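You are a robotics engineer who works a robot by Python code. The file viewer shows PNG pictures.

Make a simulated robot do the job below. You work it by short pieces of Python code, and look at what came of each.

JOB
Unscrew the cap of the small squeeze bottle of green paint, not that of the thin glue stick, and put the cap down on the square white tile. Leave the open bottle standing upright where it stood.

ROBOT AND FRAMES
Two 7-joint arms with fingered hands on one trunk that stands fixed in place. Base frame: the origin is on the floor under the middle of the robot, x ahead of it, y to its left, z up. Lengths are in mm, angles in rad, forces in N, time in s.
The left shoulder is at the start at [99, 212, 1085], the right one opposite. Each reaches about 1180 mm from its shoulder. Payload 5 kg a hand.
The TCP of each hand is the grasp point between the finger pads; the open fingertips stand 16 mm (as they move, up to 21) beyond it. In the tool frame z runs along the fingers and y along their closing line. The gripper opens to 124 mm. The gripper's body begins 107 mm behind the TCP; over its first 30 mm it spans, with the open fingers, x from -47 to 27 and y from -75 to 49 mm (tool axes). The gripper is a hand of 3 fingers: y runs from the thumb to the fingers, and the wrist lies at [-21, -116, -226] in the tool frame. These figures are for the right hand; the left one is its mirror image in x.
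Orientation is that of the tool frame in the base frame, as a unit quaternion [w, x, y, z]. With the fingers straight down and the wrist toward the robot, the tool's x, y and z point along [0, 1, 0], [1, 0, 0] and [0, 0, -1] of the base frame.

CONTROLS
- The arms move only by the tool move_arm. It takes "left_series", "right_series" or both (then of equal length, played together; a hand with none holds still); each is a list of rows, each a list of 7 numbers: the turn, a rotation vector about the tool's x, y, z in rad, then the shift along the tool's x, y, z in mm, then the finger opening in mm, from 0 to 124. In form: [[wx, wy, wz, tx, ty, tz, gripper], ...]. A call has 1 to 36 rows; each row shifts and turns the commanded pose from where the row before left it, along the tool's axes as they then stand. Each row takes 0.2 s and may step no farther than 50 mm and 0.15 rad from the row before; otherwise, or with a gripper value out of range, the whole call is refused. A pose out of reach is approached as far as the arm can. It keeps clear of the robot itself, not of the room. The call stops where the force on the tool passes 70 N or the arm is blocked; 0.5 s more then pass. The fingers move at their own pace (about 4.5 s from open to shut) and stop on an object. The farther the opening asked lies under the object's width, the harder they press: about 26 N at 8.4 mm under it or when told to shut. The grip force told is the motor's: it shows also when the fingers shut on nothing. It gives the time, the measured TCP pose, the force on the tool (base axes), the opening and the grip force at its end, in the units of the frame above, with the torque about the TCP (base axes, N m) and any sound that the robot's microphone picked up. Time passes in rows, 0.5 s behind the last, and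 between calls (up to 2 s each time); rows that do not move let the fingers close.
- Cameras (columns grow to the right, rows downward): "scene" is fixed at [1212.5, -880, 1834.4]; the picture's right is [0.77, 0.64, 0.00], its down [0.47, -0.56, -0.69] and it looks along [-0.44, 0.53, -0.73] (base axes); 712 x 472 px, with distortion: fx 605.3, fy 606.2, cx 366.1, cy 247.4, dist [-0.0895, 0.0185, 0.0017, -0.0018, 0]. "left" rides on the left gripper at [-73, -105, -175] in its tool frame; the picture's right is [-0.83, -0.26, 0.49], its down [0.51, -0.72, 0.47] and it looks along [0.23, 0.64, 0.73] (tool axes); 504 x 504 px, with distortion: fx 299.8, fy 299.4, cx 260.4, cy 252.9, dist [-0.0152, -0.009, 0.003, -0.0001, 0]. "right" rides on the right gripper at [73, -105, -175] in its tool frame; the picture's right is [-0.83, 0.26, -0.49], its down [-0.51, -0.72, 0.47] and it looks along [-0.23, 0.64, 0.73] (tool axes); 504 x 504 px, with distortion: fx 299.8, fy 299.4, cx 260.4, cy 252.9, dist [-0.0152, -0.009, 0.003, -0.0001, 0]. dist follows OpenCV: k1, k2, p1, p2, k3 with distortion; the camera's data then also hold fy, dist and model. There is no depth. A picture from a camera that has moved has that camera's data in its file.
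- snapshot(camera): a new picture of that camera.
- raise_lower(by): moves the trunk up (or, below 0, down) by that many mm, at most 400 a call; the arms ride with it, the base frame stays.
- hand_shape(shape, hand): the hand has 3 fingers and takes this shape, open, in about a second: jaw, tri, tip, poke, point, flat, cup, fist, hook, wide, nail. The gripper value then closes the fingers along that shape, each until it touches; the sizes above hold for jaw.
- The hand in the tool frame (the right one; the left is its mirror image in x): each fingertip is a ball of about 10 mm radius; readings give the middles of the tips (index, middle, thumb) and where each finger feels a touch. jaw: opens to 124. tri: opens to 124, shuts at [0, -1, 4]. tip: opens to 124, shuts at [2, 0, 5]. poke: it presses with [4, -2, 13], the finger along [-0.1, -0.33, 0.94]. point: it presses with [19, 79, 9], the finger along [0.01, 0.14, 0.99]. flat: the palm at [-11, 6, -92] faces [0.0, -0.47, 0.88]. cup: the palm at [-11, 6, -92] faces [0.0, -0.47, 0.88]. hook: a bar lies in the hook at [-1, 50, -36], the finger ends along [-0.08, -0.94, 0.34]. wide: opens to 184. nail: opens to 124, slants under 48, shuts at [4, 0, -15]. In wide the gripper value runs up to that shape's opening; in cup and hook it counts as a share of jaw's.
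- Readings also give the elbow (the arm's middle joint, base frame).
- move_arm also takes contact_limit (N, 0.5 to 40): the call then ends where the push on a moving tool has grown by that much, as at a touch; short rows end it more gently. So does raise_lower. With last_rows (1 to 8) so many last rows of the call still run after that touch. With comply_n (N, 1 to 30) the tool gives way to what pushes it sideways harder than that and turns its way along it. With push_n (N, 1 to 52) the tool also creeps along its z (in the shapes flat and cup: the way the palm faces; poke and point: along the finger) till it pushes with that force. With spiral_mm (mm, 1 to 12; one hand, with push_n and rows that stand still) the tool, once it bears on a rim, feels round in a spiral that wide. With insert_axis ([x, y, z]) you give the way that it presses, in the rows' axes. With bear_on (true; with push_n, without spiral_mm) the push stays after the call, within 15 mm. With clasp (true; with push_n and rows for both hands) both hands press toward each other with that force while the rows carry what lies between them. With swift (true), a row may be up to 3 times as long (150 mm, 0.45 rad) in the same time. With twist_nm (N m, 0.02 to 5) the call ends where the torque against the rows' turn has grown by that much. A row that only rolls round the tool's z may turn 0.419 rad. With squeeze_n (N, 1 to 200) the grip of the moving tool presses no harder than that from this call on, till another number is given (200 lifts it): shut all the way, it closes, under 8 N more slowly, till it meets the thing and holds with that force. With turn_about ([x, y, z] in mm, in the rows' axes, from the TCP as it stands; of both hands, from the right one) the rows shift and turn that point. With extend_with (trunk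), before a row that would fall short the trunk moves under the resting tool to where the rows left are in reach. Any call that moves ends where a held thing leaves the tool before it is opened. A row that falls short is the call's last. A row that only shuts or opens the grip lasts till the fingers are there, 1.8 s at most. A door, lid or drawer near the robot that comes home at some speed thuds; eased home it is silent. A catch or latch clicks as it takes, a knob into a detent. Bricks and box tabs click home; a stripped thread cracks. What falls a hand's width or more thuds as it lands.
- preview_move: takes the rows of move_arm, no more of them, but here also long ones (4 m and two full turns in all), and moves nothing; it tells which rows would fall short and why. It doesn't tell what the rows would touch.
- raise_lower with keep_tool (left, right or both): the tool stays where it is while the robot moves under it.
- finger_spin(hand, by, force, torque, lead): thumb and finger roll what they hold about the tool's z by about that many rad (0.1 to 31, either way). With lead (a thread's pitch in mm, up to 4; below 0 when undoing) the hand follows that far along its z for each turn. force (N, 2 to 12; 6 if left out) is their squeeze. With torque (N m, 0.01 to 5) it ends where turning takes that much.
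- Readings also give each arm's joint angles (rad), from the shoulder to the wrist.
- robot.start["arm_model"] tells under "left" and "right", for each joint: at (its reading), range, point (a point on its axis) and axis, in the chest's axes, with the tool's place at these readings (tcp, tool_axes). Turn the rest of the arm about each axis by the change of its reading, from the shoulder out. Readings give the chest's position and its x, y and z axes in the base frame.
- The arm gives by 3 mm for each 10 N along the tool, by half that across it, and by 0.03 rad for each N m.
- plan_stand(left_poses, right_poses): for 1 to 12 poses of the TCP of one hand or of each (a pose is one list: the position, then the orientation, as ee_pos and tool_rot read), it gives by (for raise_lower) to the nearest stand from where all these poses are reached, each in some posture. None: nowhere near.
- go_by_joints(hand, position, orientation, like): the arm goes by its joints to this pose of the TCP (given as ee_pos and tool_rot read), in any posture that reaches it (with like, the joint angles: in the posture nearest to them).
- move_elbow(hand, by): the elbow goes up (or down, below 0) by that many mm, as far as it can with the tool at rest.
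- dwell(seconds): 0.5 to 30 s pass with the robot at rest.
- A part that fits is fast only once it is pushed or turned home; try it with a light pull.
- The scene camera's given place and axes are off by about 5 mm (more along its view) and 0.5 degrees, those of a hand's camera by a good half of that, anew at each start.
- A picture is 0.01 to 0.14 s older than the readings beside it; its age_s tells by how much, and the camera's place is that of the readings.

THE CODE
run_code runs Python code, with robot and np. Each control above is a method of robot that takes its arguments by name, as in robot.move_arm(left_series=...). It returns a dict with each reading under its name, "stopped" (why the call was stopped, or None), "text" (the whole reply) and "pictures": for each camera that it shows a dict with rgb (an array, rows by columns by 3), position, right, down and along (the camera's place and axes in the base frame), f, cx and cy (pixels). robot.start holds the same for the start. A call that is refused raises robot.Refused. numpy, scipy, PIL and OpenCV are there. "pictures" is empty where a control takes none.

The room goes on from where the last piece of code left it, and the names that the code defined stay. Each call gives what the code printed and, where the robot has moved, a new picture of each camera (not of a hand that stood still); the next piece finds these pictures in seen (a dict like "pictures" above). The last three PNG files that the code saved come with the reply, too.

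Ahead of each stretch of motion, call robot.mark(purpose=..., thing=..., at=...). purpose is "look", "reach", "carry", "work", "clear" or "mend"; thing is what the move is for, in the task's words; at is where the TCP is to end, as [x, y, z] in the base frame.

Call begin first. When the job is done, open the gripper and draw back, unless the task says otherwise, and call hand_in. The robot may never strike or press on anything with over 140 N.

Request:
begin()

```text
The code runs in /workdir/runs/start0.
time: 0.0
left_ee_pos: [683.9, 56.7, 1048.2]
left_tool_rot: [0.0, 0.707, 0.707, 0.0]
left_contact_force: [0.5, -0.3, -0.6]
left_wrist_torque: [0.02, 0.0, -0.01]
left_grip_width: 123.6
left_grasp_force: 0.1
left_shape: jaw
left_fingertips: [[-8.7, 71.0, 4.1], [16.0, 72.7, 5.4], [-0.9, -72.2, 1.6]]
left_joint angles: [2.0, 0.553, -0.876, 2.098, 0.998, -2.011, 1.157]
left_elbow: [516.9, 438.3, 1024.2]
right_ee_pos: [579.4, -502.5, 1086.3]
right_tool_rot: [0.0, 0.707, 0.707, -0.001]
right_contact_force: [0.3, -0.6, 0.1]
right_wrist_torque: [0.01, -0.01, 0.06]
right_grip_width: 123.9
right_grasp_force: 0.0
right_shape: jaw
right_fingertips: [[8.9, 71.1, 3.9], [-15.7, 72.1, 5.4], [-0.3, -71.6, 1.5]]
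right_joint angles: [0.62, 1.508, 0.609, 2.073, 1.503, -1.55, 0.466]
right_elbow: [128.2, -688.7, 1076.3]
trunk travel left (down, up): [-273.0, 290.0]
chest position: [83.4, -0.6, 1096.6]
chest axes: [[0.8066, 0.0, -0.5911], [0.0, 1.0, 0.0], [0.5911, 0.0, 0.8066]]
at 0 s; pictures: scene, right, left
```

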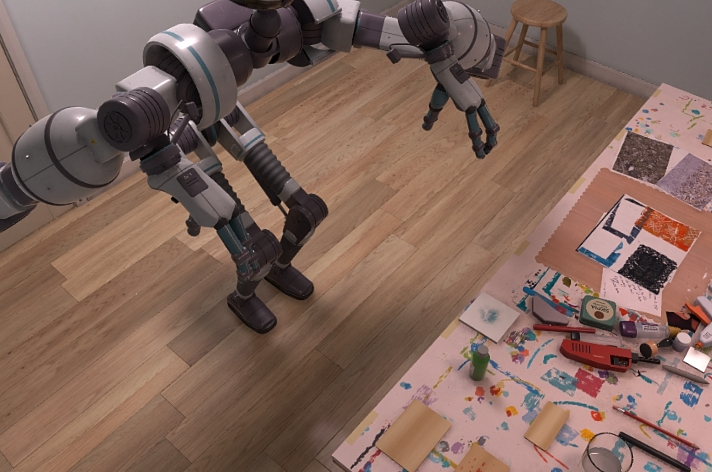

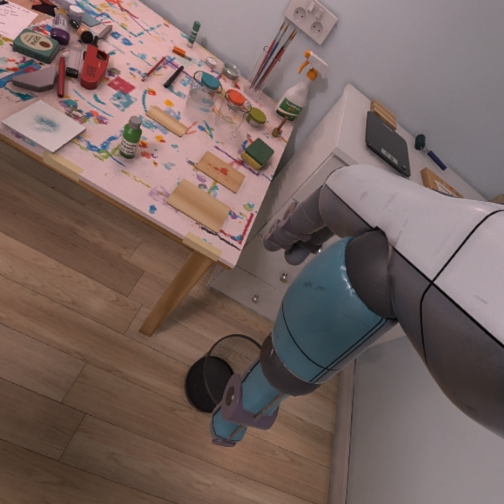

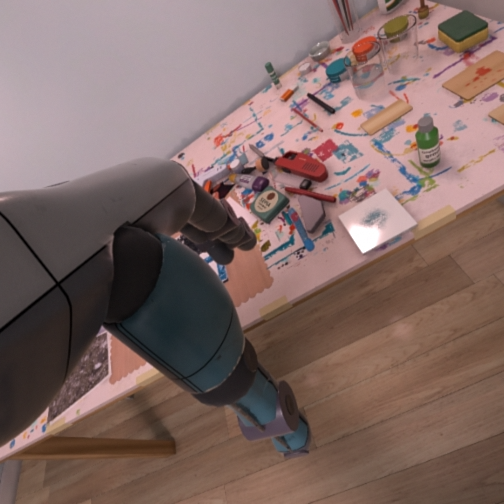

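```python
import cv2, json
from PIL import Image
S=robot.start
print(S.keys())
P=S['pictures']
for k,v in P.items():
    print(k,{a:(b if a!='rgb' else b.shape) for a,b in v.items()})
print(json.dumps(S['arm_model'],default=str)[:3500])
def crop(p,x0,y0,x1,y1,sc,name):
    im=Image.fromarray(np.asarray(p['rgb']).astype(np.uint8)).crop((x0,y0,x1,y1)).resize(((x1-x0)*sc,(y1-y0)*sc),Image.BICUBIC); im.save(name)
crop(P['scene'],440,280,550,390,8,'a.png')
crop(P['right'],0,80,160,190,7,'b.png')
crop(P['left'],330,100,470,270,6,'c.png')
```

```text
dict_keys(['stopped', 'text', 'time', 'left_ee_pos', 'left_tool_rot', 'left_contact_force', 'left_wrist_torque', 'left_grip_width', 'left_grasp_force', 'left_shape', 'left_fingertips', 'left_joint angles', 'left_elbow', 'right_ee_pos', 'right_tool_rot', 'right_contact_force', 'right_wrist_torque', 'right_grip_width', 'right_grasp_force', 'right_shape', 'right_fingertips', 'right_joint angles', 'right_elbow', 'trunk travel left (down, up)', 'chest position', 'chest axes', 'pictures', 'arm_model'])
scene {'position': array([1212.5, -880. , 1834.4]), 'right': array([0.7662, 0.6425, 0.    ]), 'down': array([ 0.468 , -0.5581, -0.6852]), 'along': array([-0.4403,  0.5251, -0.7283]), 'f': 605.3, 'cx': 366.1, 'cy': 247.4, 'fy': 606.2, 'dist': array([-0.0895,  0.0185,  0.0017, -0.0018,  0.    ]), 'model': 'radial', 'age_s': 0.033, 'rgb': (472, 712, 3)}
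right {'position': array([ 473.5, -428.5, 1262.4]), 'right': array([ 0.2612, -0.8299,  0.4931]), 'down': array([-0.722 , -0.507 , -0.4709]), 'along': array([ 0.6407, -0.233 , -0.7316]), 'f': 299.8, 'cx': 260.4, 'cy': 252.9, 'fy': 299.4, 'dist': array([-0.0152, -0.009 ,  0.003 , -0.0001,  0.    ]), 'model': 'radial', 'age_s': 0.043, 'rgb': (504, 504, 3)}
left {'position': array([ 579. ,  -15.8, 1223.4]), 'right': array([-0.2625, -0.8304, -0.4915]), 'down': array([-0.7223,  0.5068, -0.4705]), 'along': array([ 0.6398,  0.2315, -0.7328]), 'f': 299.8, 'cx': 260.4, 'cy': 252.9, 'fy': 299.4, 'dist': array([-0.0152, -0.009 ,  0.003 , -0.0001,  0.    ]), 'model': 'radial', 'age_s': 0.025, 'rgb': (504, 504, 3)}
{"left": {"at": [2.0005, 0.55379, -0.87528, 2.09771, 0.99763, -2.0101, 1.15768], "range": [[-1.15192, 2.96706], [-0.40143, 2.56563], [-2.56563, 2.56563], [0.03491, 2.51327], [-2.86234, 2.86234], [-2.00713, 2.00713], [-3.00197, 3.00197]], "point": [[20.0, 127.9, 0.0], [20.0, 211.7, 0.0], [131.0, 287.2, 50.9], [393.5, 439.9, 196.5], [376.6, 327.3, 287.5], [285.8, 78.4, 428.9], [338.5, 78.4, 413.0]], "axis": [[0.0, -1.0, 0.0], [-0.4166, 0.0, 0.9091], [-0.7732, -0.526, -0.3543], [0.6262, -0.5449, -0.5576], [0.3022, 0.8289, -0.4707], [-0.2643, -0.4016, -0.8768], [-0.9574, -0.0001, 0.2886]], "slides": [false, false, false, false, false, false, false], "tcp": [512.5, 57.1, 315.4], "tool_axes": [[-0.0001, 1.0, -0.0001], [0.8067, 0.0002, 0.5909], [0.5909, 0.0, -0.8067]]}, "right": {"at": [0.62029, 1.50831, 0.60895, 2.07345, 1.50255, -1.55038, 0.466], "range": [[-1.15192, 2.96706], [-0.40143, 2.56563], [-2.56563, 2.56563], [0.03491, 2.51327], [-2.86234, 2.86234], [-2.00713, 2.00713], [-3.00197, 3.00197]], "point": [[20.0, -128.0, 0.0], [20.0, -211.7, 0.0], [25.2, -355.0, -7.3], [49.4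, -690.5, 9.5], [95.5, -659.0, 144.2], [178.6, -524.0, 399.2], [231.2, -524.0, 383.4]], "axis": [[0.0, -1.0, 0.0], [-0.8137, 0.0, -0.5812], [0.0363, -0.998, -0.0508], [-0.9413, -0.0512, 0.3338], [0.2767, 0.4495, 0.8493], [0.1289, -0.8932, 0.4308], [0.9577, -0.0006, -0.2878]], "slides": [false, false, false, false, false, false, false], "tcp": [405.3, -502.8, 285.9], "tool_axes": [[0.0004, 1.0, -0.0005], [0.8062, 0.0, 0.5917], [0.5917, -0.0007, -0.8062]]}}
at 0 s; pictures: a.png, b.png, c.png
```

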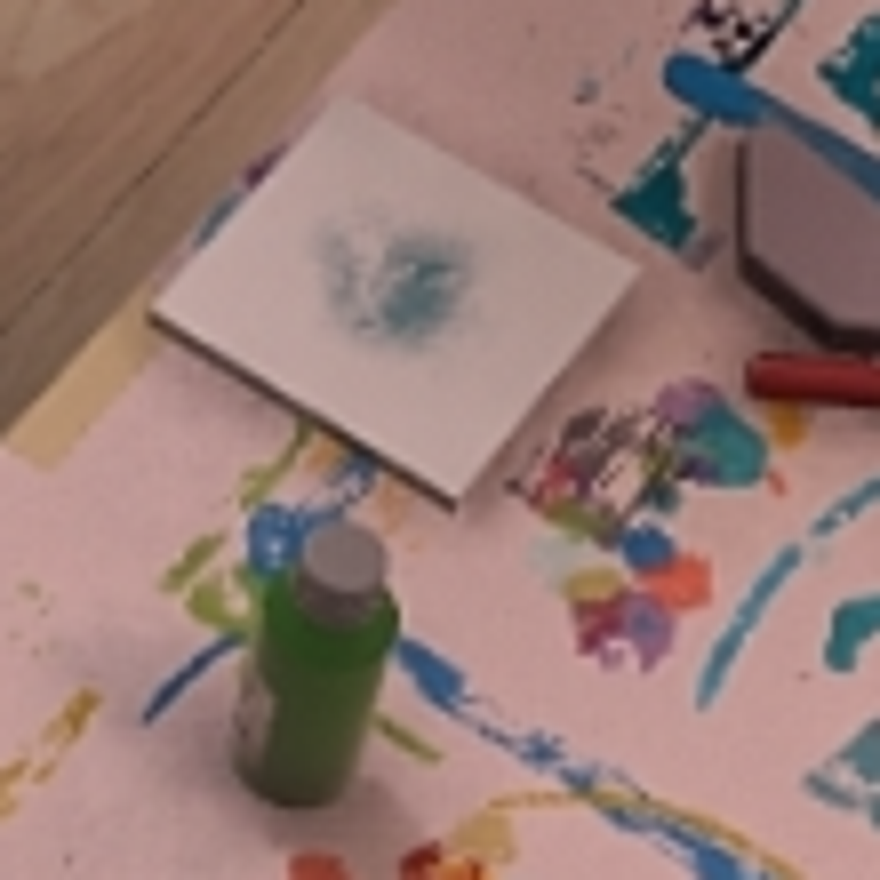

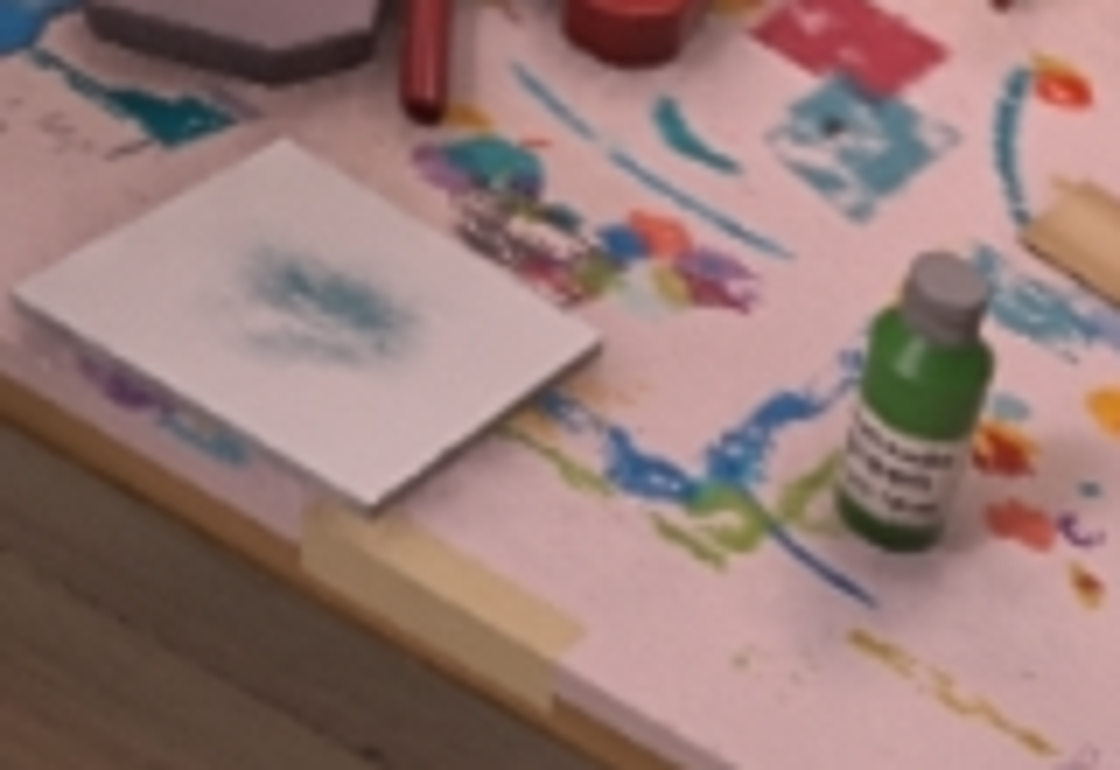

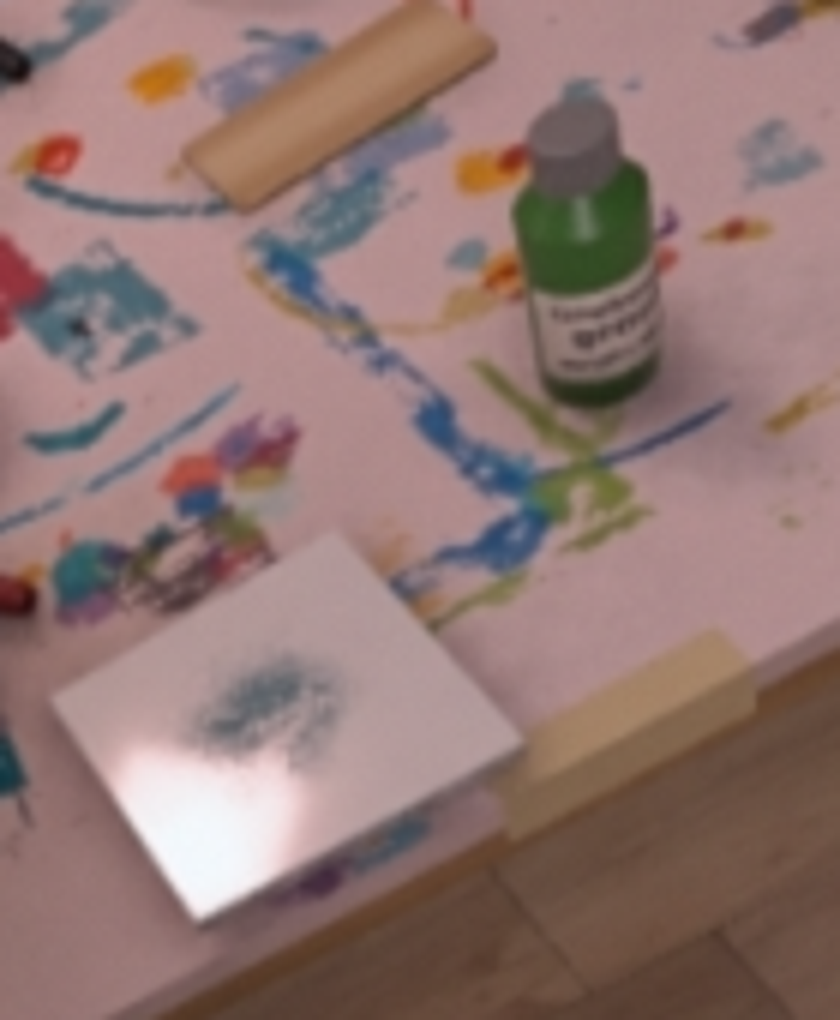

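```python
def Kd(p): return np.array([[p['f'],0,p['cx']],[0,p['fy'],p['cy']],[0,0,1.]]),np.array(p['dist'],float)
def Rm(p): return np.array([p['right'],p['down'],p['along']],float)
def ray(p,u,v):
    K,d=Kd(p); x=cv2.undistortPoints(np.array([[[u,v]]],float),K,d)[0,0]
    r=Rm(p).T@np.array([x[0],x[1],1]); return np.array(p['position'],float),r/np.linalg.norm(r)
def proj(p,X):
    K,d=Kd(p); X=np.atleast_2d(X).astype(float); c=(X-p['position'])@Rm(p).T
    return cv2.projectPoints(c,np.zeros(3),np.zeros(3),K,d)[0][:,0]
def tri(obs):
    A=np.zeros((3,3));b=np.zeros(3)
    for p,u,v in obs:
        o,r=ray(p,u,v);M=np.eye(3)-np.outer(r,r);A+=M;b+=M@o
    X=np.linalg.solve(A,b)
    return X,[np.round(proj(p,X)[0]-[u,v],1) for p,u,v in obs]
def onz(p,u,v,z):
    o,r=ray(p,u,v);return o+r*(z-o[2])/r[2]
sc=lambda x,y:(P['scene'],440+x/8-.5,280+y/8-.5)
ri=lambda x,y:(P['right'],0+x/7-.5,80+y/7-.5)
le=lambda x,y:(P['left'],330+x/6-.5,100+y/6-.5)
pts={'cap':[sc(345,558),ri(948,280),le(572,127)],
't1':[sc(152,308),ri(372,503),le(524,742)],
't2':[sc(455,499),ri(600,338),le(334,532)],
't3':[sc(640,267),ri(284,138),le(53,699)],
't4':[sc(343,93),ri(14,292),le(201,918)],
'bluetip':[sc(145,720),ri(876,605),le(728,404)],
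'orange':[sc(677,582),ri(660,232),le(190,472)],
'blue':[sc(648,547),ri(620,242),le(199,501)]}
for k,v in pts.items():
    X,e=tri(v);print(k,X.round(1),e, tri(v[1:])[0].round(1))
crop(P['scene'],330,230,712,472,3,'a.png')
crop(P['right'],0,0,330,280,4,'b.png')
crop(P['left'],230,0,504,280,4,'c.png')
```

```text
cap [ 963.6 -230.9  847.9] [array([-0.1, -0.1]), array([ 0.6, -0.6]), array([0.2, 0.9])] [ 963.  -230.9  848.3]
t1 [ 858.2 -141.   764.2] [array([0.3, 0.2]), array([-0.6, -0.4]), array([ 0.7, -0.1])] [ 860.2 -140.8  761.7]
t2 [ 955.5 -140.6  763.4] [array([0.2, 0. ]), array([ 0.1, -0.5]), array([0.6, 0.5])] [ 956.8 -140.4  762.2]
t3 [955.1 -43.5 765.3] [array([0.1, 0.3]), array([-0.5, -0.7]), array([0.5, 0.2])] [957.5 -43.  762.6]
t4 [858.2 -44.3 765.3] [array([0.2, 0.4]), array([-0.9, -0.9]), array([0.8, 0.2])] [861.  -43.5 761.5]
bluetip [ 927.8 -246.4  756.5] [array([-0.1,  0. ]), array([ 0.1, -0.3]), array([0.2, 0.3])] [ 928.  -246.5  756.2]
orange [1014.  -121.3  757.6] [array([0.2, 0. ]), array([ 0.1, -0.6]), array([0.7, 0.5])] [1015.7 -120.9  756.1]
blue [1001.7 -116.9  757. ] [array([-0.1,  0.1]), array([ 0.3, -0.6]), array([0.2, 0.6])] [1001.8 -117.   756.8]
at 0 s; pictures: a.png, b.png, c.png
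```

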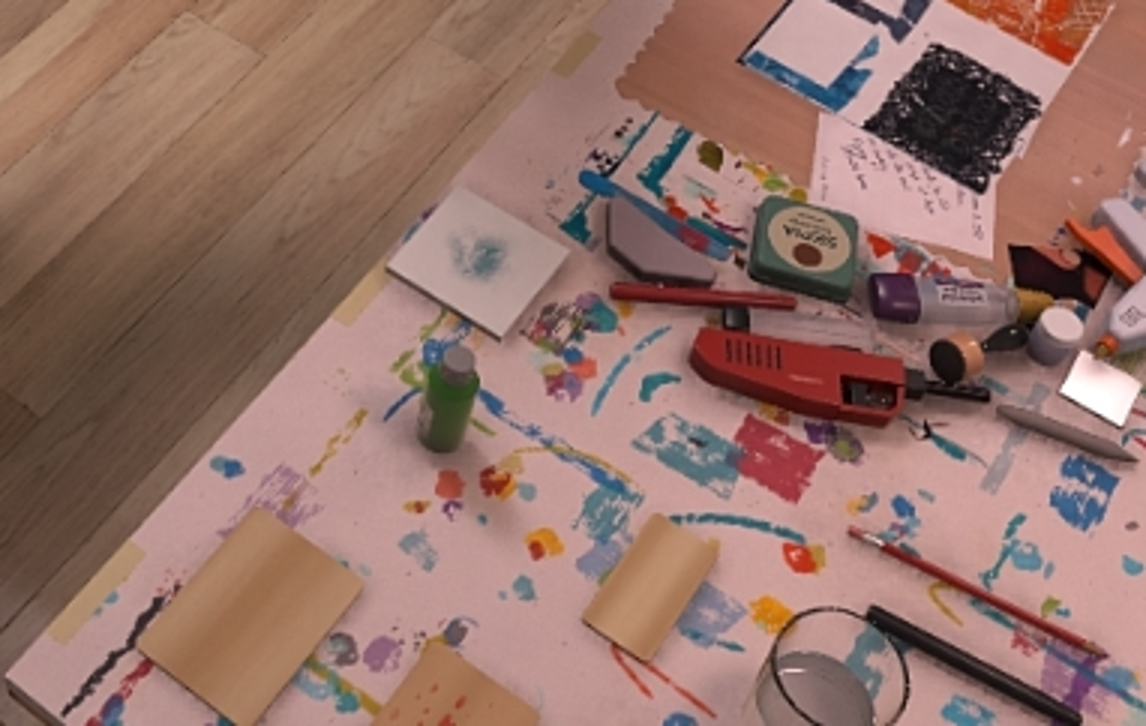

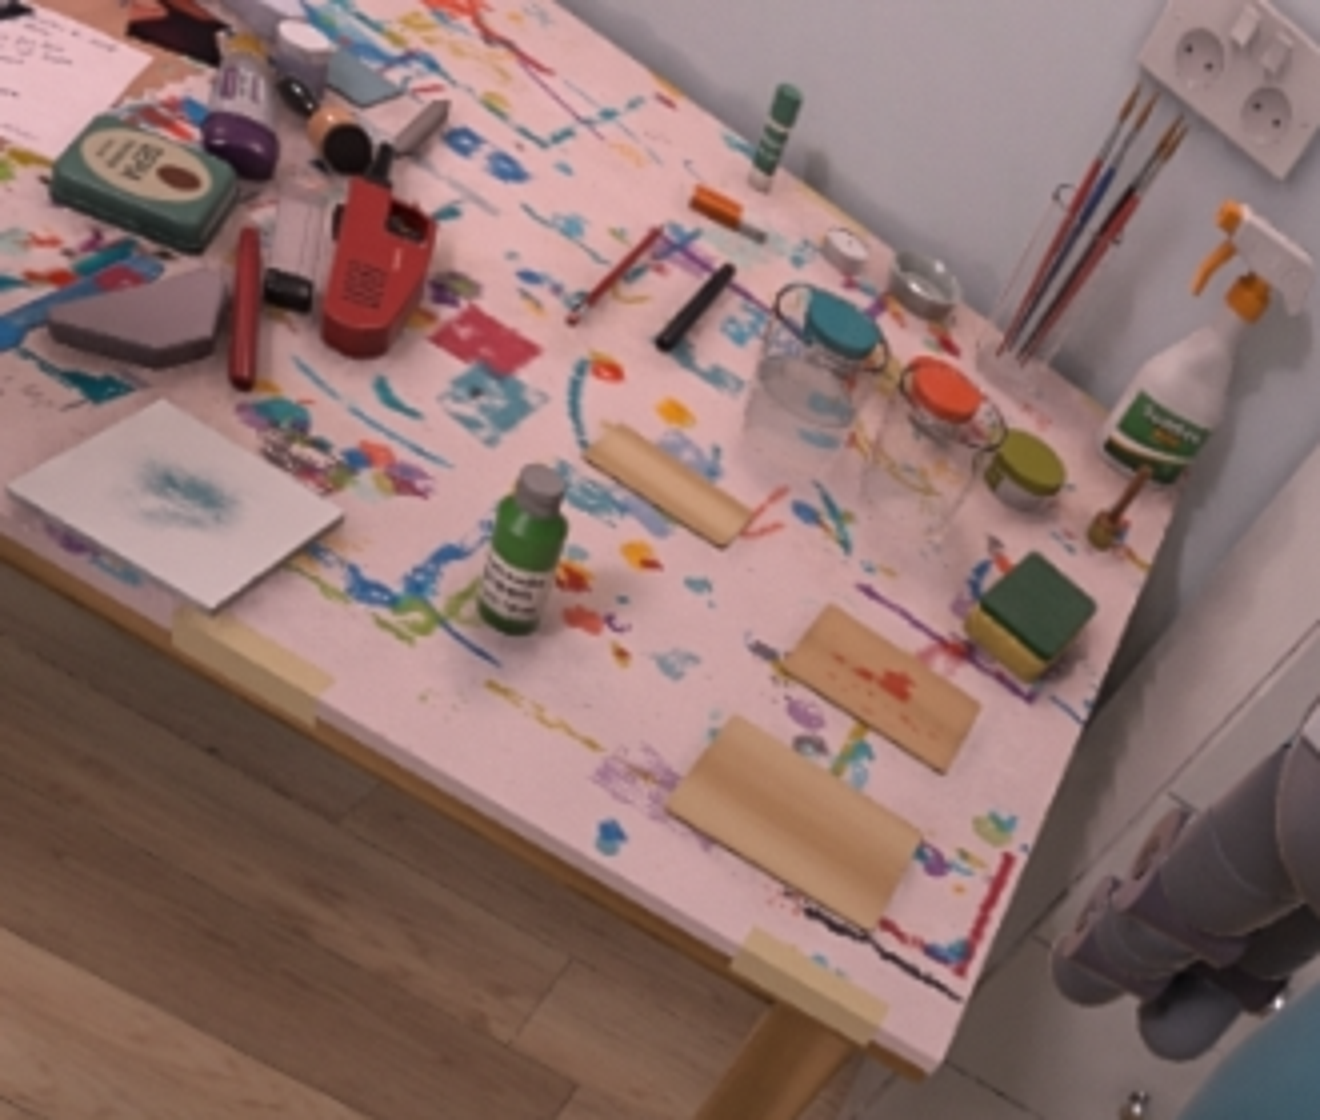

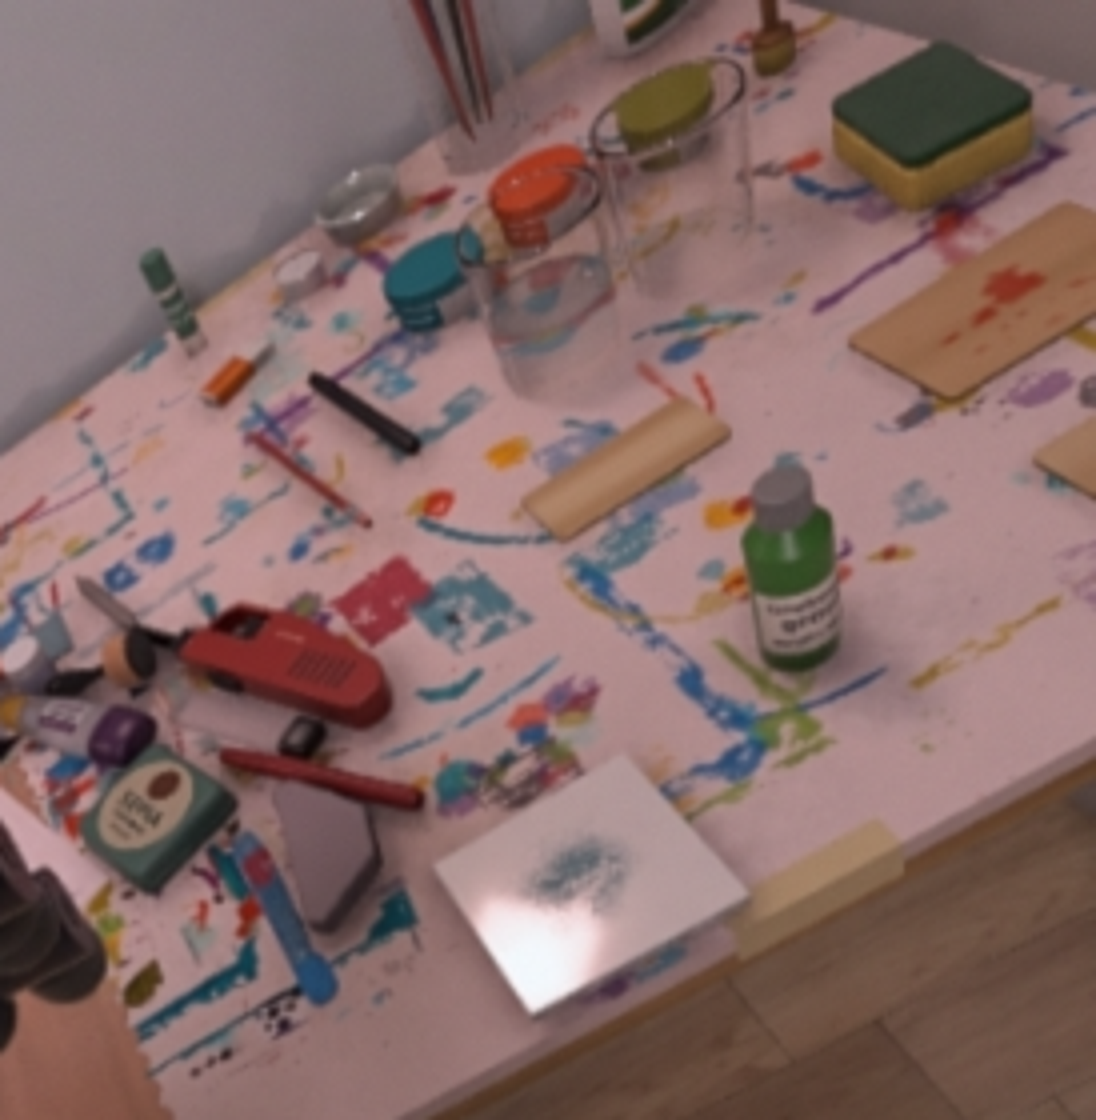

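```python
from scipy.spatial.transform import Rotation as Ro, Slerp
from scipy.optimize import least_squares
from PIL import ImageDraw
def overlay(p,c,circles,half=35,s=10,name=None,extra=None):
    u,v=proj(p,[c[0],c[1],np.mean([z for z,r in circles])])[0]
    x0,y0=int(u-half),int(v-half)
    im=Image.fromarray(np.asarray(p['rgb']).astype(np.uint8)).crop((x0,y0,x0+2*half,y0+2*half)).resize((2*half*s,2*half*s),Image.BICUBIC)
    d=ImageDraw.Draw(im)
    for z,r in circles:
        t=np.linspace(0,2*np.pi,48)
        q=proj(p,np.c_[c[0]+r*np.cos(t),c[1]+r*np.sin(t),z+0*t])
        for a in q:
            x,y=(a[0]-x0+.5)*s,(a[1]-y0+.5)*s; d.ellipse((x-1,y-1,x+1,y+1),fill=(255,255,0))
    if name: im.save(name)
    return im
def hcat(ims,name):
    W=sum(i.width for i in ims);H=max(i.height for i in ims);o=Image.new('RGB',(W,H));x=0
    for i in ims:o.paste(i,(x,0));x+=i.width
    o.save(name)
B=np.array([963.5,-231.])
cir=[(848,10.5),(833,10.5),(822,17),(756.5,17)]
hcat([overlay(P[k],B,cir,32,8) for k in P],'a.png')
AM=S['arm_model']
def chest(r): return np.array(r['chest position']),np.array(r['chest axes']).T
def fk(h,q,r=S):
    m=AM[h];R=np.eye(3);t=np.zeros(3);pts=[]
    for i in range(7):
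        a=np.array(m['axis'][i]);a/=np.linalg.norm(a);p=np.array(m['point'][i])
        pts.append(R@p+t)
        Ri=Ro.from_rotvec(a*(q[i]-m['at'][i])).as_matrix()
        t=R@(p-Ri@p)+t;R=R@Ri
    c,C=chest(r)
    return C@(R@np.array(m['tcp'])+t)+c, C@R@np.array(m['tool_axes']).T, np.array([C@p+c for p in pts])
def ik(h,p,R,q0,r=S):
    lo,hi=np.array(AM[h]['range']).T
    q0=np.clip(q0,lo+1e-3,hi-1e-3)
    def f(q):
        a,b,_=fk(h,q,r)
        return np.r_[a-p,300*Ro.from_matrix(b@R.T).as_rotvec(),1.0*(q-q0),0.5*(q-(lo+hi)/2)/(hi-lo)]
    s=least_squares(f,q0,bounds=(lo,hi))
    return s.x,np.linalg.norm(s.fun[:6])
def quat(R): x=Ro.from_matrix(R).as_quat(); return [x[3],x[0],x[1],x[2]]
def mat(q): return Ro.from_quat([q[1],q[2],q[3],q[0]]).as_matrix()
def Rdown(a):
    a=np.radians(a);y=np.array([np.cos(a),np.sin(a),0]);z=np.array([0,0,-1.]);return np.c_[np.cross(y,z),y,z]
def Rside(h,a,p):
    a=np.radians(a);p=np.radians(p);z=np.array([np.cos(a)*np.cos(p),np.sin(a)*np.cos(p),-np.sin(p)])
    y=np.array([np.sin(a),-np.cos(a),0])*(1 if h=='right' else -1);return np.c_[np.cross(y,z),y,z]
np.set_printoptions(suppress=True,precision=2,linewidth=160)
for h in ['left','right']:
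    q=np.array(S[h+'_joint angles']);print(h,fk(h,q)[0],fk(h,q)[2])
    qm,e=ik(h,np.r_[B,845],Rdown(0),q)
    for rng in (range(0,181,30),range(-30,-181,-30)):
        qq=qm
        for a in rng:
            qq,e=ik(h,np.r_[B,845],Rdown(a),qq);print(' down',a,qq,round(e,1),fk(h,qq)[2][3])
    for a in [15,30,45,60]:
        a=a if h=='right' else -a
        qq,e=ik(h,np.r_[B,796],Rside(h,a,15),q);print(' side',a,qq,round(e,1),fk(h,qq)[2][[3,5,6]].ravel())
```

```text
left [ 682.79   56.16 1047.39] [[  99.53  127.3  1084.78]
 [  99.53  211.1  1084.78]
 [ 219.2   286.5  1060.15]
 [ 517.1   438.95 1022.23]
 [ 557.19  326.27 1105.54]
 [ 567.37   77.27 1273.13]
 [ 600.42   77.29 1229.11]]
 down 0 [ 2.   -0.11 -1.19  0.91  0.64 -1.37  0.95] 0.0 [ 564.55  124.6  1004.36]
 down 30 [ 2.05 -0.28 -1.21  0.66  0.52 -1.57  1.36] 0.0 [ 547.45   48.22 1029.77]
 down 60 [ 2.18 -0.4  -1.57  0.39  0.93 -1.67  1.8 ] 26.1 [ 525.84   -8.87 1076.7 ]
 down 90 [ 2.19 -0.4  -1.57  0.37  1.06 -1.84  2.24] 71.4 [ 525.89   -8.87 1080.09]
 down 120 [ 2.2  -0.4  -1.57  0.3   1.3  -1.94  2.71] 107.6 [ 525.92   -8.87 1085.21]
 down 150 [ 2.16 -0.4  -0.98  0.17  0.95 -2.01  3.  ] 135.4 [ 528.72   -3.33 1087.14]
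 down 180 [ 2.32 -0.4   2.57  0.29 -2.24 -1.83  3.  ] 197.5 [ 548.04   42.17 1106.85]
 down -30 [ 1.98 -0.05 -1.12  0.92  0.88 -1.17  0.36] 0.0 [567.21 155.66 993.16]
 down -60 [ 1.98 -0.11 -0.96  0.7   1.17 -1.18 -0.4 ] 0.0 [ 564.82  129.73 1000.68]
 down -90 [ 2.13 -0.3  -0.82  0.16  1.39 -1.33 -1.22] 15.9 [ 549.6    45.06 1077.02]
 down -120 [ 2.14 -0.3  -0.91  0.16  1.52 -1.53 -1.65] 62.3 [ 548.96   43.26 1079.15]
 down -150 [ 2.16 -0.32 -1.09  0.16  1.61 -1.73 -2.09] 102.0 [ 543.74   29.8  1084.  ]
 down -180 [ 2.19 -0.37 -1.27  0.16  1.58 -1.89 -2.57] 125.8 [ 533.8     7.16 1088.34]
 side -15 [ 1.7  -0.15 -1.37  1.05 -0.36 -1.55  3.  ] 0.0 [ 512.22  106.27  863.67  717.78 -285.06  833.81  767.37 -264.05  822.42]
 side -30 [ 1.63 -0.01 -1.29  1.24 -0.4  -1.31  2.87] 0.0 [ 506.54  172.81  833.64  712.16 -219.62  833.81  765.5  -212.17  822.42]
 side -45 [ 1.48  0.05 -1.06  1.34 -0.43 -0.97  2.61] 0.0 [ 471.59  205.66  781.9   723.67 -154.96  833.82  777.12 -161.56  822.42]
 side -60 [ 1.25 -0.1  -0.57  1.35 -0.15 -0.6   1.81] 0.0 [ 399.31  146.03  715.87  751.53  -95.46  833.8   801.44 -115.68  822.42]
right [ 579.4  -503.43 1087.49] [[  99.53 -128.6  1084.78]
 [  99.53 -212.3  1084.78]
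 [  99.41 -355.6  1075.77]
 [ 128.86 -691.1  1074.91]
 [ 245.69 -659.69 1156.29]
 [ 463.55 -524.86 1312.87]
 [ 496.63 -524.81 1269.03]]
 down 0 [-0.55  2.54  0.88  1.4   1.44 -0.72  0.93] 0.0 [ 486.77 -461.59 1219.34]
 down 30 [-0.73  2.44  1.17  1.28  1.8  -0.72  0.  ] 0.0 [ 481.1  -495.34 1151.83]
 down 60 [-0.89  2.49  1.44  1.04  2.11 -1.01 -0.81] 0.0 [ 501.93 -473.21 1099.09]
 down 90 [-0.96  2.57  1.57  0.86  2.19 -1.34 -1.36] 23.9 [ 520.3  -442.76 1077.71]
 down 120 [-0.95  2.57  1.57  0.88  2.19 -1.55 -1.78] 69.4 [ 520.34 -442.76 1080.4 ]
 down 150 [-0.94  2.57  1.57  0.95  2.07 -1.73 -2.19] 106.3 [ 520.36 -442.76 1084.92]
 down 180 [-0.93  2.57  1.57  1.05  1.86 -1.88 -2.63] 127.0 [ 520.34 -442.76 1088.48]
 down -30 [-0.67  2.57  1.09  1.39  1.19 -1.15  1.48] 0.0 [ 507.26 -446.21 1180.94]
 down -60 [-0.96  2.57  1.57  1.34  0.92 -1.65  1.78] 24.2 [ 520.28 -442.76 1076.91]
 down -90 [-0.95  2.57  1.57  1.32  1.05 -1.83  2.22] 69.7 [ 520.33 -442.76 1079.93]
 down -120 [-0.94  2.57  1.57  1.25  1.29 -1.94  2.68] 106.5 [ 520.36 -442.76 1084.97]
 down -150 [-0.93  2.57  1.58  1.11  1.55 -1.96  3.  ] 133.5 [ 520.35 -442.76 1087.86]
 down -180 [-0.79  2.57  1.2   0.89  2.1  -1.78  3.  ] 200.3 [ 516.32 -444.79 1134.2 ]
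 side 15 [ 1.07 -0.4   0.34  1.68 -0.57 -0.59  1.44] 0.0 [ 320.61  -36.4   696.98  717.84 -177.08  833.75  767.33 -198.01  822.41]
 side 30 [ 1.07 -0.28  0.35  1.7  -0.01 -0.69  1.03] 0.0 [ 325.17  -92.91  678.53  712.25 -242.47  833.73  765.47 -249.89  822.4 ]
 side 45 [ 1.05  0.    0.19  1.64  0.41 -0.76  0.97] 0.0 [ 324.75 -221.62  661.23  723.78 -307.1   833.73  777.11 -300.5   822.4 ]
 side 60 [ 1.09  0.23  0.07  1.52  0.87 -0.78  0.79] 0.0 [ 336.94 -325.17  683.4   751.63 -366.54  833.73  801.44 -346.36  822.41]
at 0 s; pictures: a.png
```

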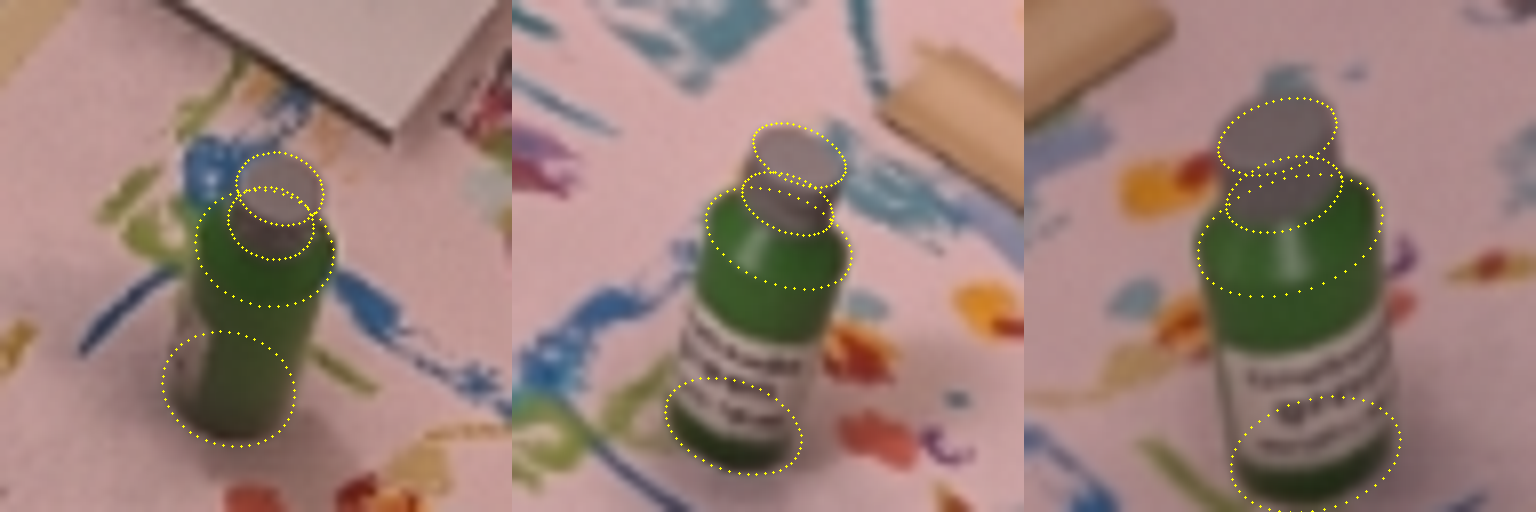

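```python
def pose(r,h): return np.array(r[h+'_ee_pos'],float),mat(r[h+'_tool_rot'])
def rows_from(p0,R0,poses,grips):
    rows=[]
    if np.isscalar(grips): grips=[grips]*len(poses)
    for (p,R),g in zip(poses,grips):
        rows.append([*map(float,Ro.from_matrix(R0.T@R).as_rotvec()),*map(float,R0.T@(p-p0)),float(g)]);p0,R0=p,R
    return rows
def bez(c,t):
    c=[np.array(x,float) for x in c]
    while len(c)>1:c=[(1-t)*a+t*b for a,b in zip(c,c[1:])]
    return c[0]
def ease(t): return 0.35*t+0.65*(3*t*t-2*t**3)
def path(ctrl,R0,R1,n,rot_end=1.0):
    ts=np.linspace(0,1,400);pp=np.array([bez(ctrl,t) for t in ts]);L=np.r_[0,np.cumsum(np.linalg.norm(np.diff(pp,axis=0),axis=1))]
    sl=Slerp([0,1],Ro.from_matrix([R0,R1]));out=[]
    for i in range(1,n+1):
        s=ease(i/n);t=np.interp(s*L[-1],L,ts)
        out.append((bez(ctrl,t),sl(min(1,ease(min(1,i/n/rot_end)))).as_matrix()))
    return out
def show(r,hs=('left','right')):
    print(r['text'] if False else '\n'.join(l for l in r['text'].split('\n') if not any(l.startswith(h+'_') for h in ('left','right') if h not in hs)))
Rr=Rside('right',48,15)
G=np.r_[B,796.]
pre=G-65*Rr[:,2]
p0,R0=pose(S,'right')
ps=path([p0,p0+[60,30,-60],pre-130*Rr[:,2],pre],R0,Rr,20,0.9)
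rowsR=rows_from(p0,R0,ps,np.linspace(122,70,20))
print(np.max([np.linalg.norm(r[:3]) for r in rowsR]),np.max([np.linalg.norm(r[3:6]) for r in rowsR]))
box=np.array([[x,y,z] for x in(-37,31) for y in(-83,91) for z in(-159,21)])
for p,R in ps[::2]+ps[-1:]:
    c=box@R.T+p;print(p,c[:,2].min().round())
pv=robot.preview_move(right_series=rowsR);print(pv)
p0,R0=pose(S,'left')
Rl=Rdown(-25)
psl=path([p0,p0+[120,-120,0],np.r_[B,1000],np.r_[B,846]],R0,Rl,20,0.8)
print(robot.preview_move(left_series=rows_from(p0,R0,psl,60)))
```

```text
0.10825838278780396 32.823699676344326
[ 586.79 -498.79 1078.99] 1056.0
[ 610.25 -486.83 1056.46] 1027.0
[ 643.22 -469.51 1025.85] 989.0
[ 683.1  -447.7   989.99] 946.0
[ 727.23 -422.32  951.68] 902.0
[ 772.9  -394.34  913.72] 863.0
[ 817.32 -364.89  878.83] 829.0
[ 857.65 -335.37  849.63] 804.0
[ 890.92 -307.78  828.31] 786.0
[ 914.28 -285.4   815.94] 775.0
[ 921.49 -277.66  812.82] 772.0
{'stopped': None, 'text': 'right hand would fall short: row 16, 17, 18 (row 16: joint 1, 7 at its end (1 is at the shoulder); short by 9.0 mm and 0.035 rad; another posture of the arm reaches the last pose; with extend_with the robot looks for a place from which the rows are in reach)\nright fingertips at the last pose, as now bent (base frame): [[979.0, -321.0, 823.0], [976.0, -326.0, 798.0], [870.0, -228.0, 814.0]]', 'right hand would fall short': 'row 16, 17, 18 (row 16: joint 1, 7 at its end (1 is at the shoulder); short by 9.0 mm and 0.035 rad; another posture of the arm reaches the last pose; with extend_with the robot looks for a place from which the rows are in reach)', 'right fingertips at the last pose, as now bent (base frame)': [[979.0, -321.0, 823.0], [976.0, -326.0, 798.0], [870.0, -228.0, 814.0]], 'pictures': {}}
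{'stopped': None, 'text': 'every row is in reach\nleft fingertips at the last pose, as now bent (base frame): [[1023.0, -269.0, 842.0], [1035.0, -247.0, 841.0], [897.0, -200.0, 844.0]]', 'every row is in reach': '', 'left fingertips at the last pose, as now bent (base frame)': [[1023.0, -269.0, 842.0], [1035.0, -247.0, 841.0], [897.0, -200.0, 844.0]], 'pictures': {}}
at 0 s; pictures: scene
```

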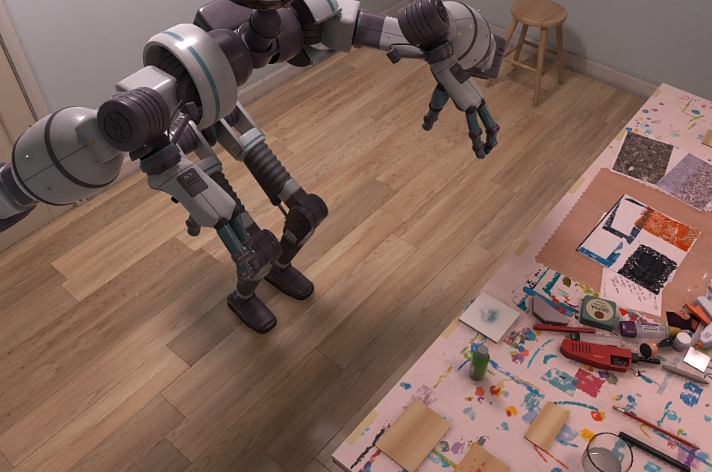

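```python
p0,R0=pose(S,'right')
for a in (40,50,60,70):
  for c1,re in (([60,30,-60],.9),([30,40,-160],.9),([0,60,-200],1.0),([60,30,-60],.7)):
    Rr=Rside('right',a,17);pre=G-65*Rr[:,2]
    ps=path([p0,p0+c1,pre-130*Rr[:,2],pre],R0,Rr,20,re)+[(G-30*Rr[:,2],Rr),(G,Rr)]
    pv=robot.preview_move(right_series=rows_from(p0,R0,ps,70));print(a,c1,re,pv['text'].split('\n')[0][:170])
p0,R0=pose(S,'left')
for a in (-35,-45,-55,-65):
    Rr=Rside('left',a,17);pre=G-65*Rr[:,2]
    ps=path([p0,p0+[30,-30,-80],pre-130*Rr[:,2],pre],R0,Rr,20,.9)+[(G-30*Rr[:,2],Rr),(G,Rr)]
    pv=robot.preview_move(left_series=rows_from(p0,R0,ps,70));print('L',a,pv['text'].split('\n')[0][:170])
```

```text
40 [60, 30, -60] 0.9 every row is in reach
40 [30, 40, -160] 0.9 every row is in reach
40 [0, 60, -200] 1.0 every row is in reach
40 [60, 30, -60] 0.7 every row is in reach
50 [60, 30, -60] 0.9 every row is in reach
50 [30, 40, -160] 0.9 every row is in reach
50 [0, 60, -200] 1.0 every row is in reach
50 [60, 30, -60] 0.7 every row is in reach
60 [60, 30, -60] 0.9 every row is in reach
60 [30, 40, -160] 0.9 every row is in reach
60 [0, 60, -200] 1.0 every row is in reach
60 [60, 30, -60] 0.7 every row is in reach
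70 [60, 30, -60] 0.9 every row is in reach
70 [30, 40, -160] 0.9 every row is in reach
70 [0, 60, -200] 1.0 every row is in reach
70 [60, 30, -60] 0.7 every row is in reach
L -35 every row is in reach
L -45 every row is in reach
L -55 every row is in reach
L -65 every row is in reach
at 0 s; pictures: scene
```

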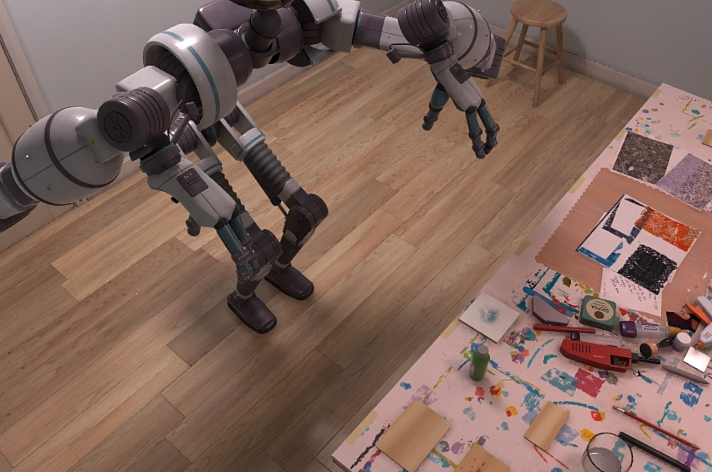

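```python
p0,R0=pose(S,'right')
for a in (45,55):
 for pit in (17,12,5):
  for c1,re in (([60,30,-60],.9),([30,40,-160],.9),([0,60,-200],1.0)):
    Rr=Rside('right',a,pit);pre=G-65*Rr[:,2]
    ps=path([p0,p0+c1,pre-130*Rr[:,2],pre],R0,Rr,20,re)
    t1=robot.preview_move(right_series=rows_from(p0,R0,ps,70))['text'].split('\n')[0][:120]
    t2=robot.preview_move(right_series=rows_from(p0,R0,ps+[(G-30*Rr[:,2],Rr),(G,Rr)],70))['text'].split('\n')[0][:120]
    print(a,pit,c1,re,t1,'|',t2)
```

```text
45 17 [60, 30, -60] 0.9 every row is in reach | every row is in reach
45 17 [30, 40, -160] 0.9 every row is in reach | every row is in reach
45 17 [0, 60, -200] 1.0 every row is in reach | every row is in reach
45 12 [60, 30, -60] 0.9 every row is in reach | every row is in reach
45 12 [30, 40, -160] 0.9 every row is in reach | every row is in reach
45 12 [0, 60, -200] 1.0 every row is in reach | every row is in reach
45 5 [60, 30, -60] 0.9 every row is in reach | every row is in reach
45 5 [30, 40, -160] 0.9 every row is in reach | every row is in reach
45 5 [0, 60, -200] 1.0 every row is in reach | every row is in reach
55 17 [60, 30, -60] 0.9 every row is in reach | every row is in reach
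55 17 [30, 40, -160] 0.9 every row is in reach | every row is in reach
55 17 [0, 60, -200] 1.0 every row is in reach | every row is in reach
55 12 [60, 30, -60] 0.9 every row is in reach | every row is in reach
55 12 [30, 40, -160] 0.9 every row is in reach | every row is in reach
55 12 [0, 60, -200] 1.0 every row is in reach | every row is in reach
55 5 [60, 30, -60] 0.9 every row is in reach | every row is in reach
55 5 [30, 40, -160] 0.9 every row is in reach | every row is in reach
55 5 [0, 60, -200] 1.0 every row is in reach | every row is in reach
at 0 s; pictures: scene
```

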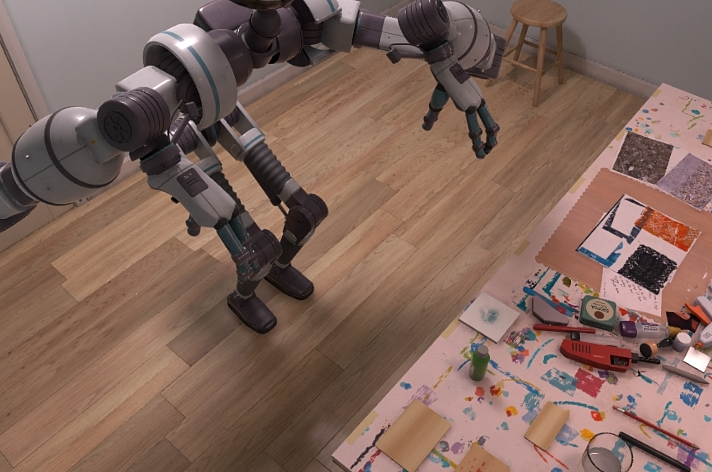

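```python
Rr=Rside('right',46,15);G=np.r_[B,796.];pre=G-65*Rr[:,2]
p0,R0=pose(S,'right')
ps=path([p0,p0+[30,40,-160],pre-130*Rr[:,2],pre],R0,Rr,18,.92)
rowsR=rows_from(p0,R0,ps,np.linspace(120,70,18))
for p,R in ps[8:]:
    c=box@R.T+p;print(p,c[:,2].min().round(),c[:,0].max().round())
pv=robot.preview_move(right_series=rowsR);print(pv['text'])
if pv['text'].startswith('every'):
    robot.mark(purpose='reach',thing='small squeeze bottle of green paint',at=G.tolist())
    r=robot.move_arm(right_series=rowsR);show(r)
    print(pre,quat(Rr))
```

```text
[ 723.93 -410.64  904.87] 854.0 821.0
[ 752.82 -394.01  887.5 ] 836.0 849.0
[ 781.65 -376.98  871.99] 821.0 876.0
[ 809.6  -359.81  858.33] 809.0 902.0
[ 835.9  -342.82  846.47] 799.0 927.0
[ 859.8  -326.34  836.37] 791.0 949.0
[ 880.64 -310.81  827.99] 784.0 968.0
[ 897.86 -296.77  821.28] 779.0 984.0
[ 911.02 -284.93  816.23] 775.0 996.0
[ 919.89 -276.16  812.82] 772.0 1005.0
every row is in reach
right fingertips at the last pose, as now bent (base frame): [[975.0, -321.0, 823.0], [972.0, -326.0, 798.0], [869.0, -225.0, 814.0]]
time: 4.1
left_ee_pos: [683.9, 56.8, 1048.1]
left_tool_rot: [0.0, 0.707, 0.707, 0.0]
left_contact_force: [0.5, 0.9, -0.1]
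left_wrist_torque: [0.01, -0.03, -0.03]
left_grip_width: 123.6
left_grasp_force: 0.1
left_shape: jaw
left_fingertips: [[-8.7, 71.0, 4.1], [16.0, 72.7, 5.4], [-0.9, -72.2, 1.6]]
left_joint angles: [2.0, 0.553, -0.874, 2.098, 0.998, -2.011, 1.157]
left_elbow: [516.9, 438.3, 1024.2]
right_ee_pos: [920.3, -275.2, 814.8]
right_tool_rot: [-0.238, 0.73, 0.31, 0.561]
right_contact_force: [-0.8, 0.2, 0.5]
right_wrist_torque: [0.04, 0.02, -0.03]
right_grip_width: 69.2
right_grasp_force: 0.1
right_shape: jaw
right_fingertips: [[8.1, 44.1, 4.7], [-15.2, 45.8, 5.5], [0.3, -44.2, 3.9]]
right_joint angles: [0.96, 0.379, -0.035, 1.756, 0.463, -0.689, 1.374]
right_elbow: [278.5, -387.7, 676.1]
right joints allow a turn about the tool's z of: [2.443, -5.934]
trunk travel left (down, up): [-273.0, 290.0]
chest position: [83.4, -0.6, 1096.6]
chest axes: [[0.8066, 0.0001, -0.5911], [-0.0001, 1.0, 0.0], [0.5911, 0.0, 0.8066]]
[ 919.89 -276.16  812.82] [np.float64(-0.23786204013732032), np.float64(0.7302856002407875), np.float64(0.3099878459427291), np.float64(0.5603678499971705)]
at 4 s; pictures: scene, right
```

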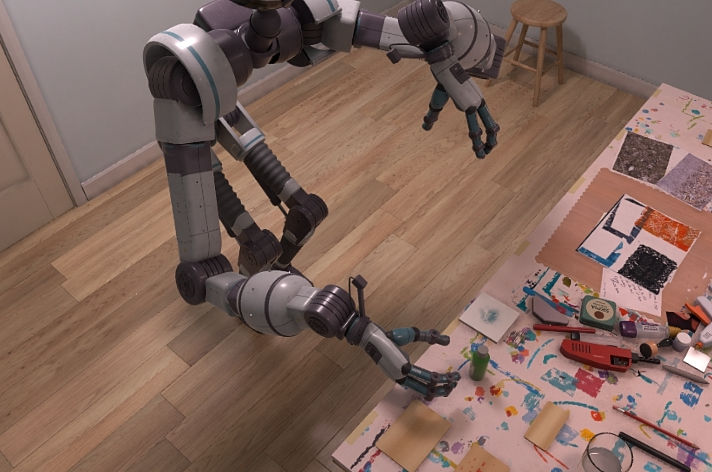

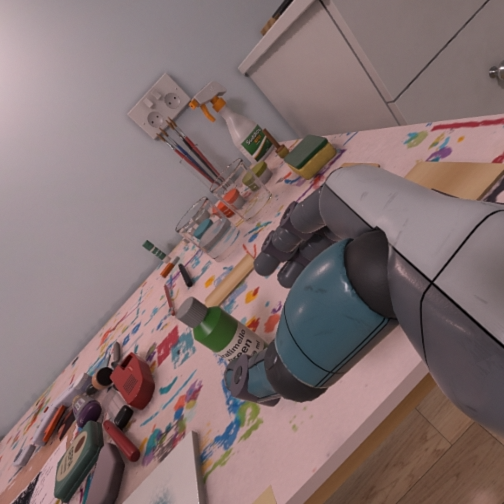

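```python
P1=dict(seen)
cir=[(848,10.5),(833,10.5),(822,16.5),(756.5,16.5)]
hcat([overlay(seen['right'],B,cir,65,7),overlay(seen['scene'],B,cir,65,7)],'a.png')
crop(seen['right'],165,285,245,365,11,'b.png')
p,R=pose(r,'right')
tips=np.array(r['right_fingertips'])@R.T+p
print(tips,proj(seen['scene'],tips),proj(seen['right'],tips))
```

```text
[[ 956.63 -301.06  821.43]
 [ 954.22 -306.01  798.71]
 [ 891.18 -241.73  814.07]] [[457.71 378.6 ]
 [453.92 385.76]
 [447.08 342.77]] [[265.35 266.55]
 [288.58 279.35]
 [240.7  378.49]]
at 4 s; pictures: a.png, b.png
```

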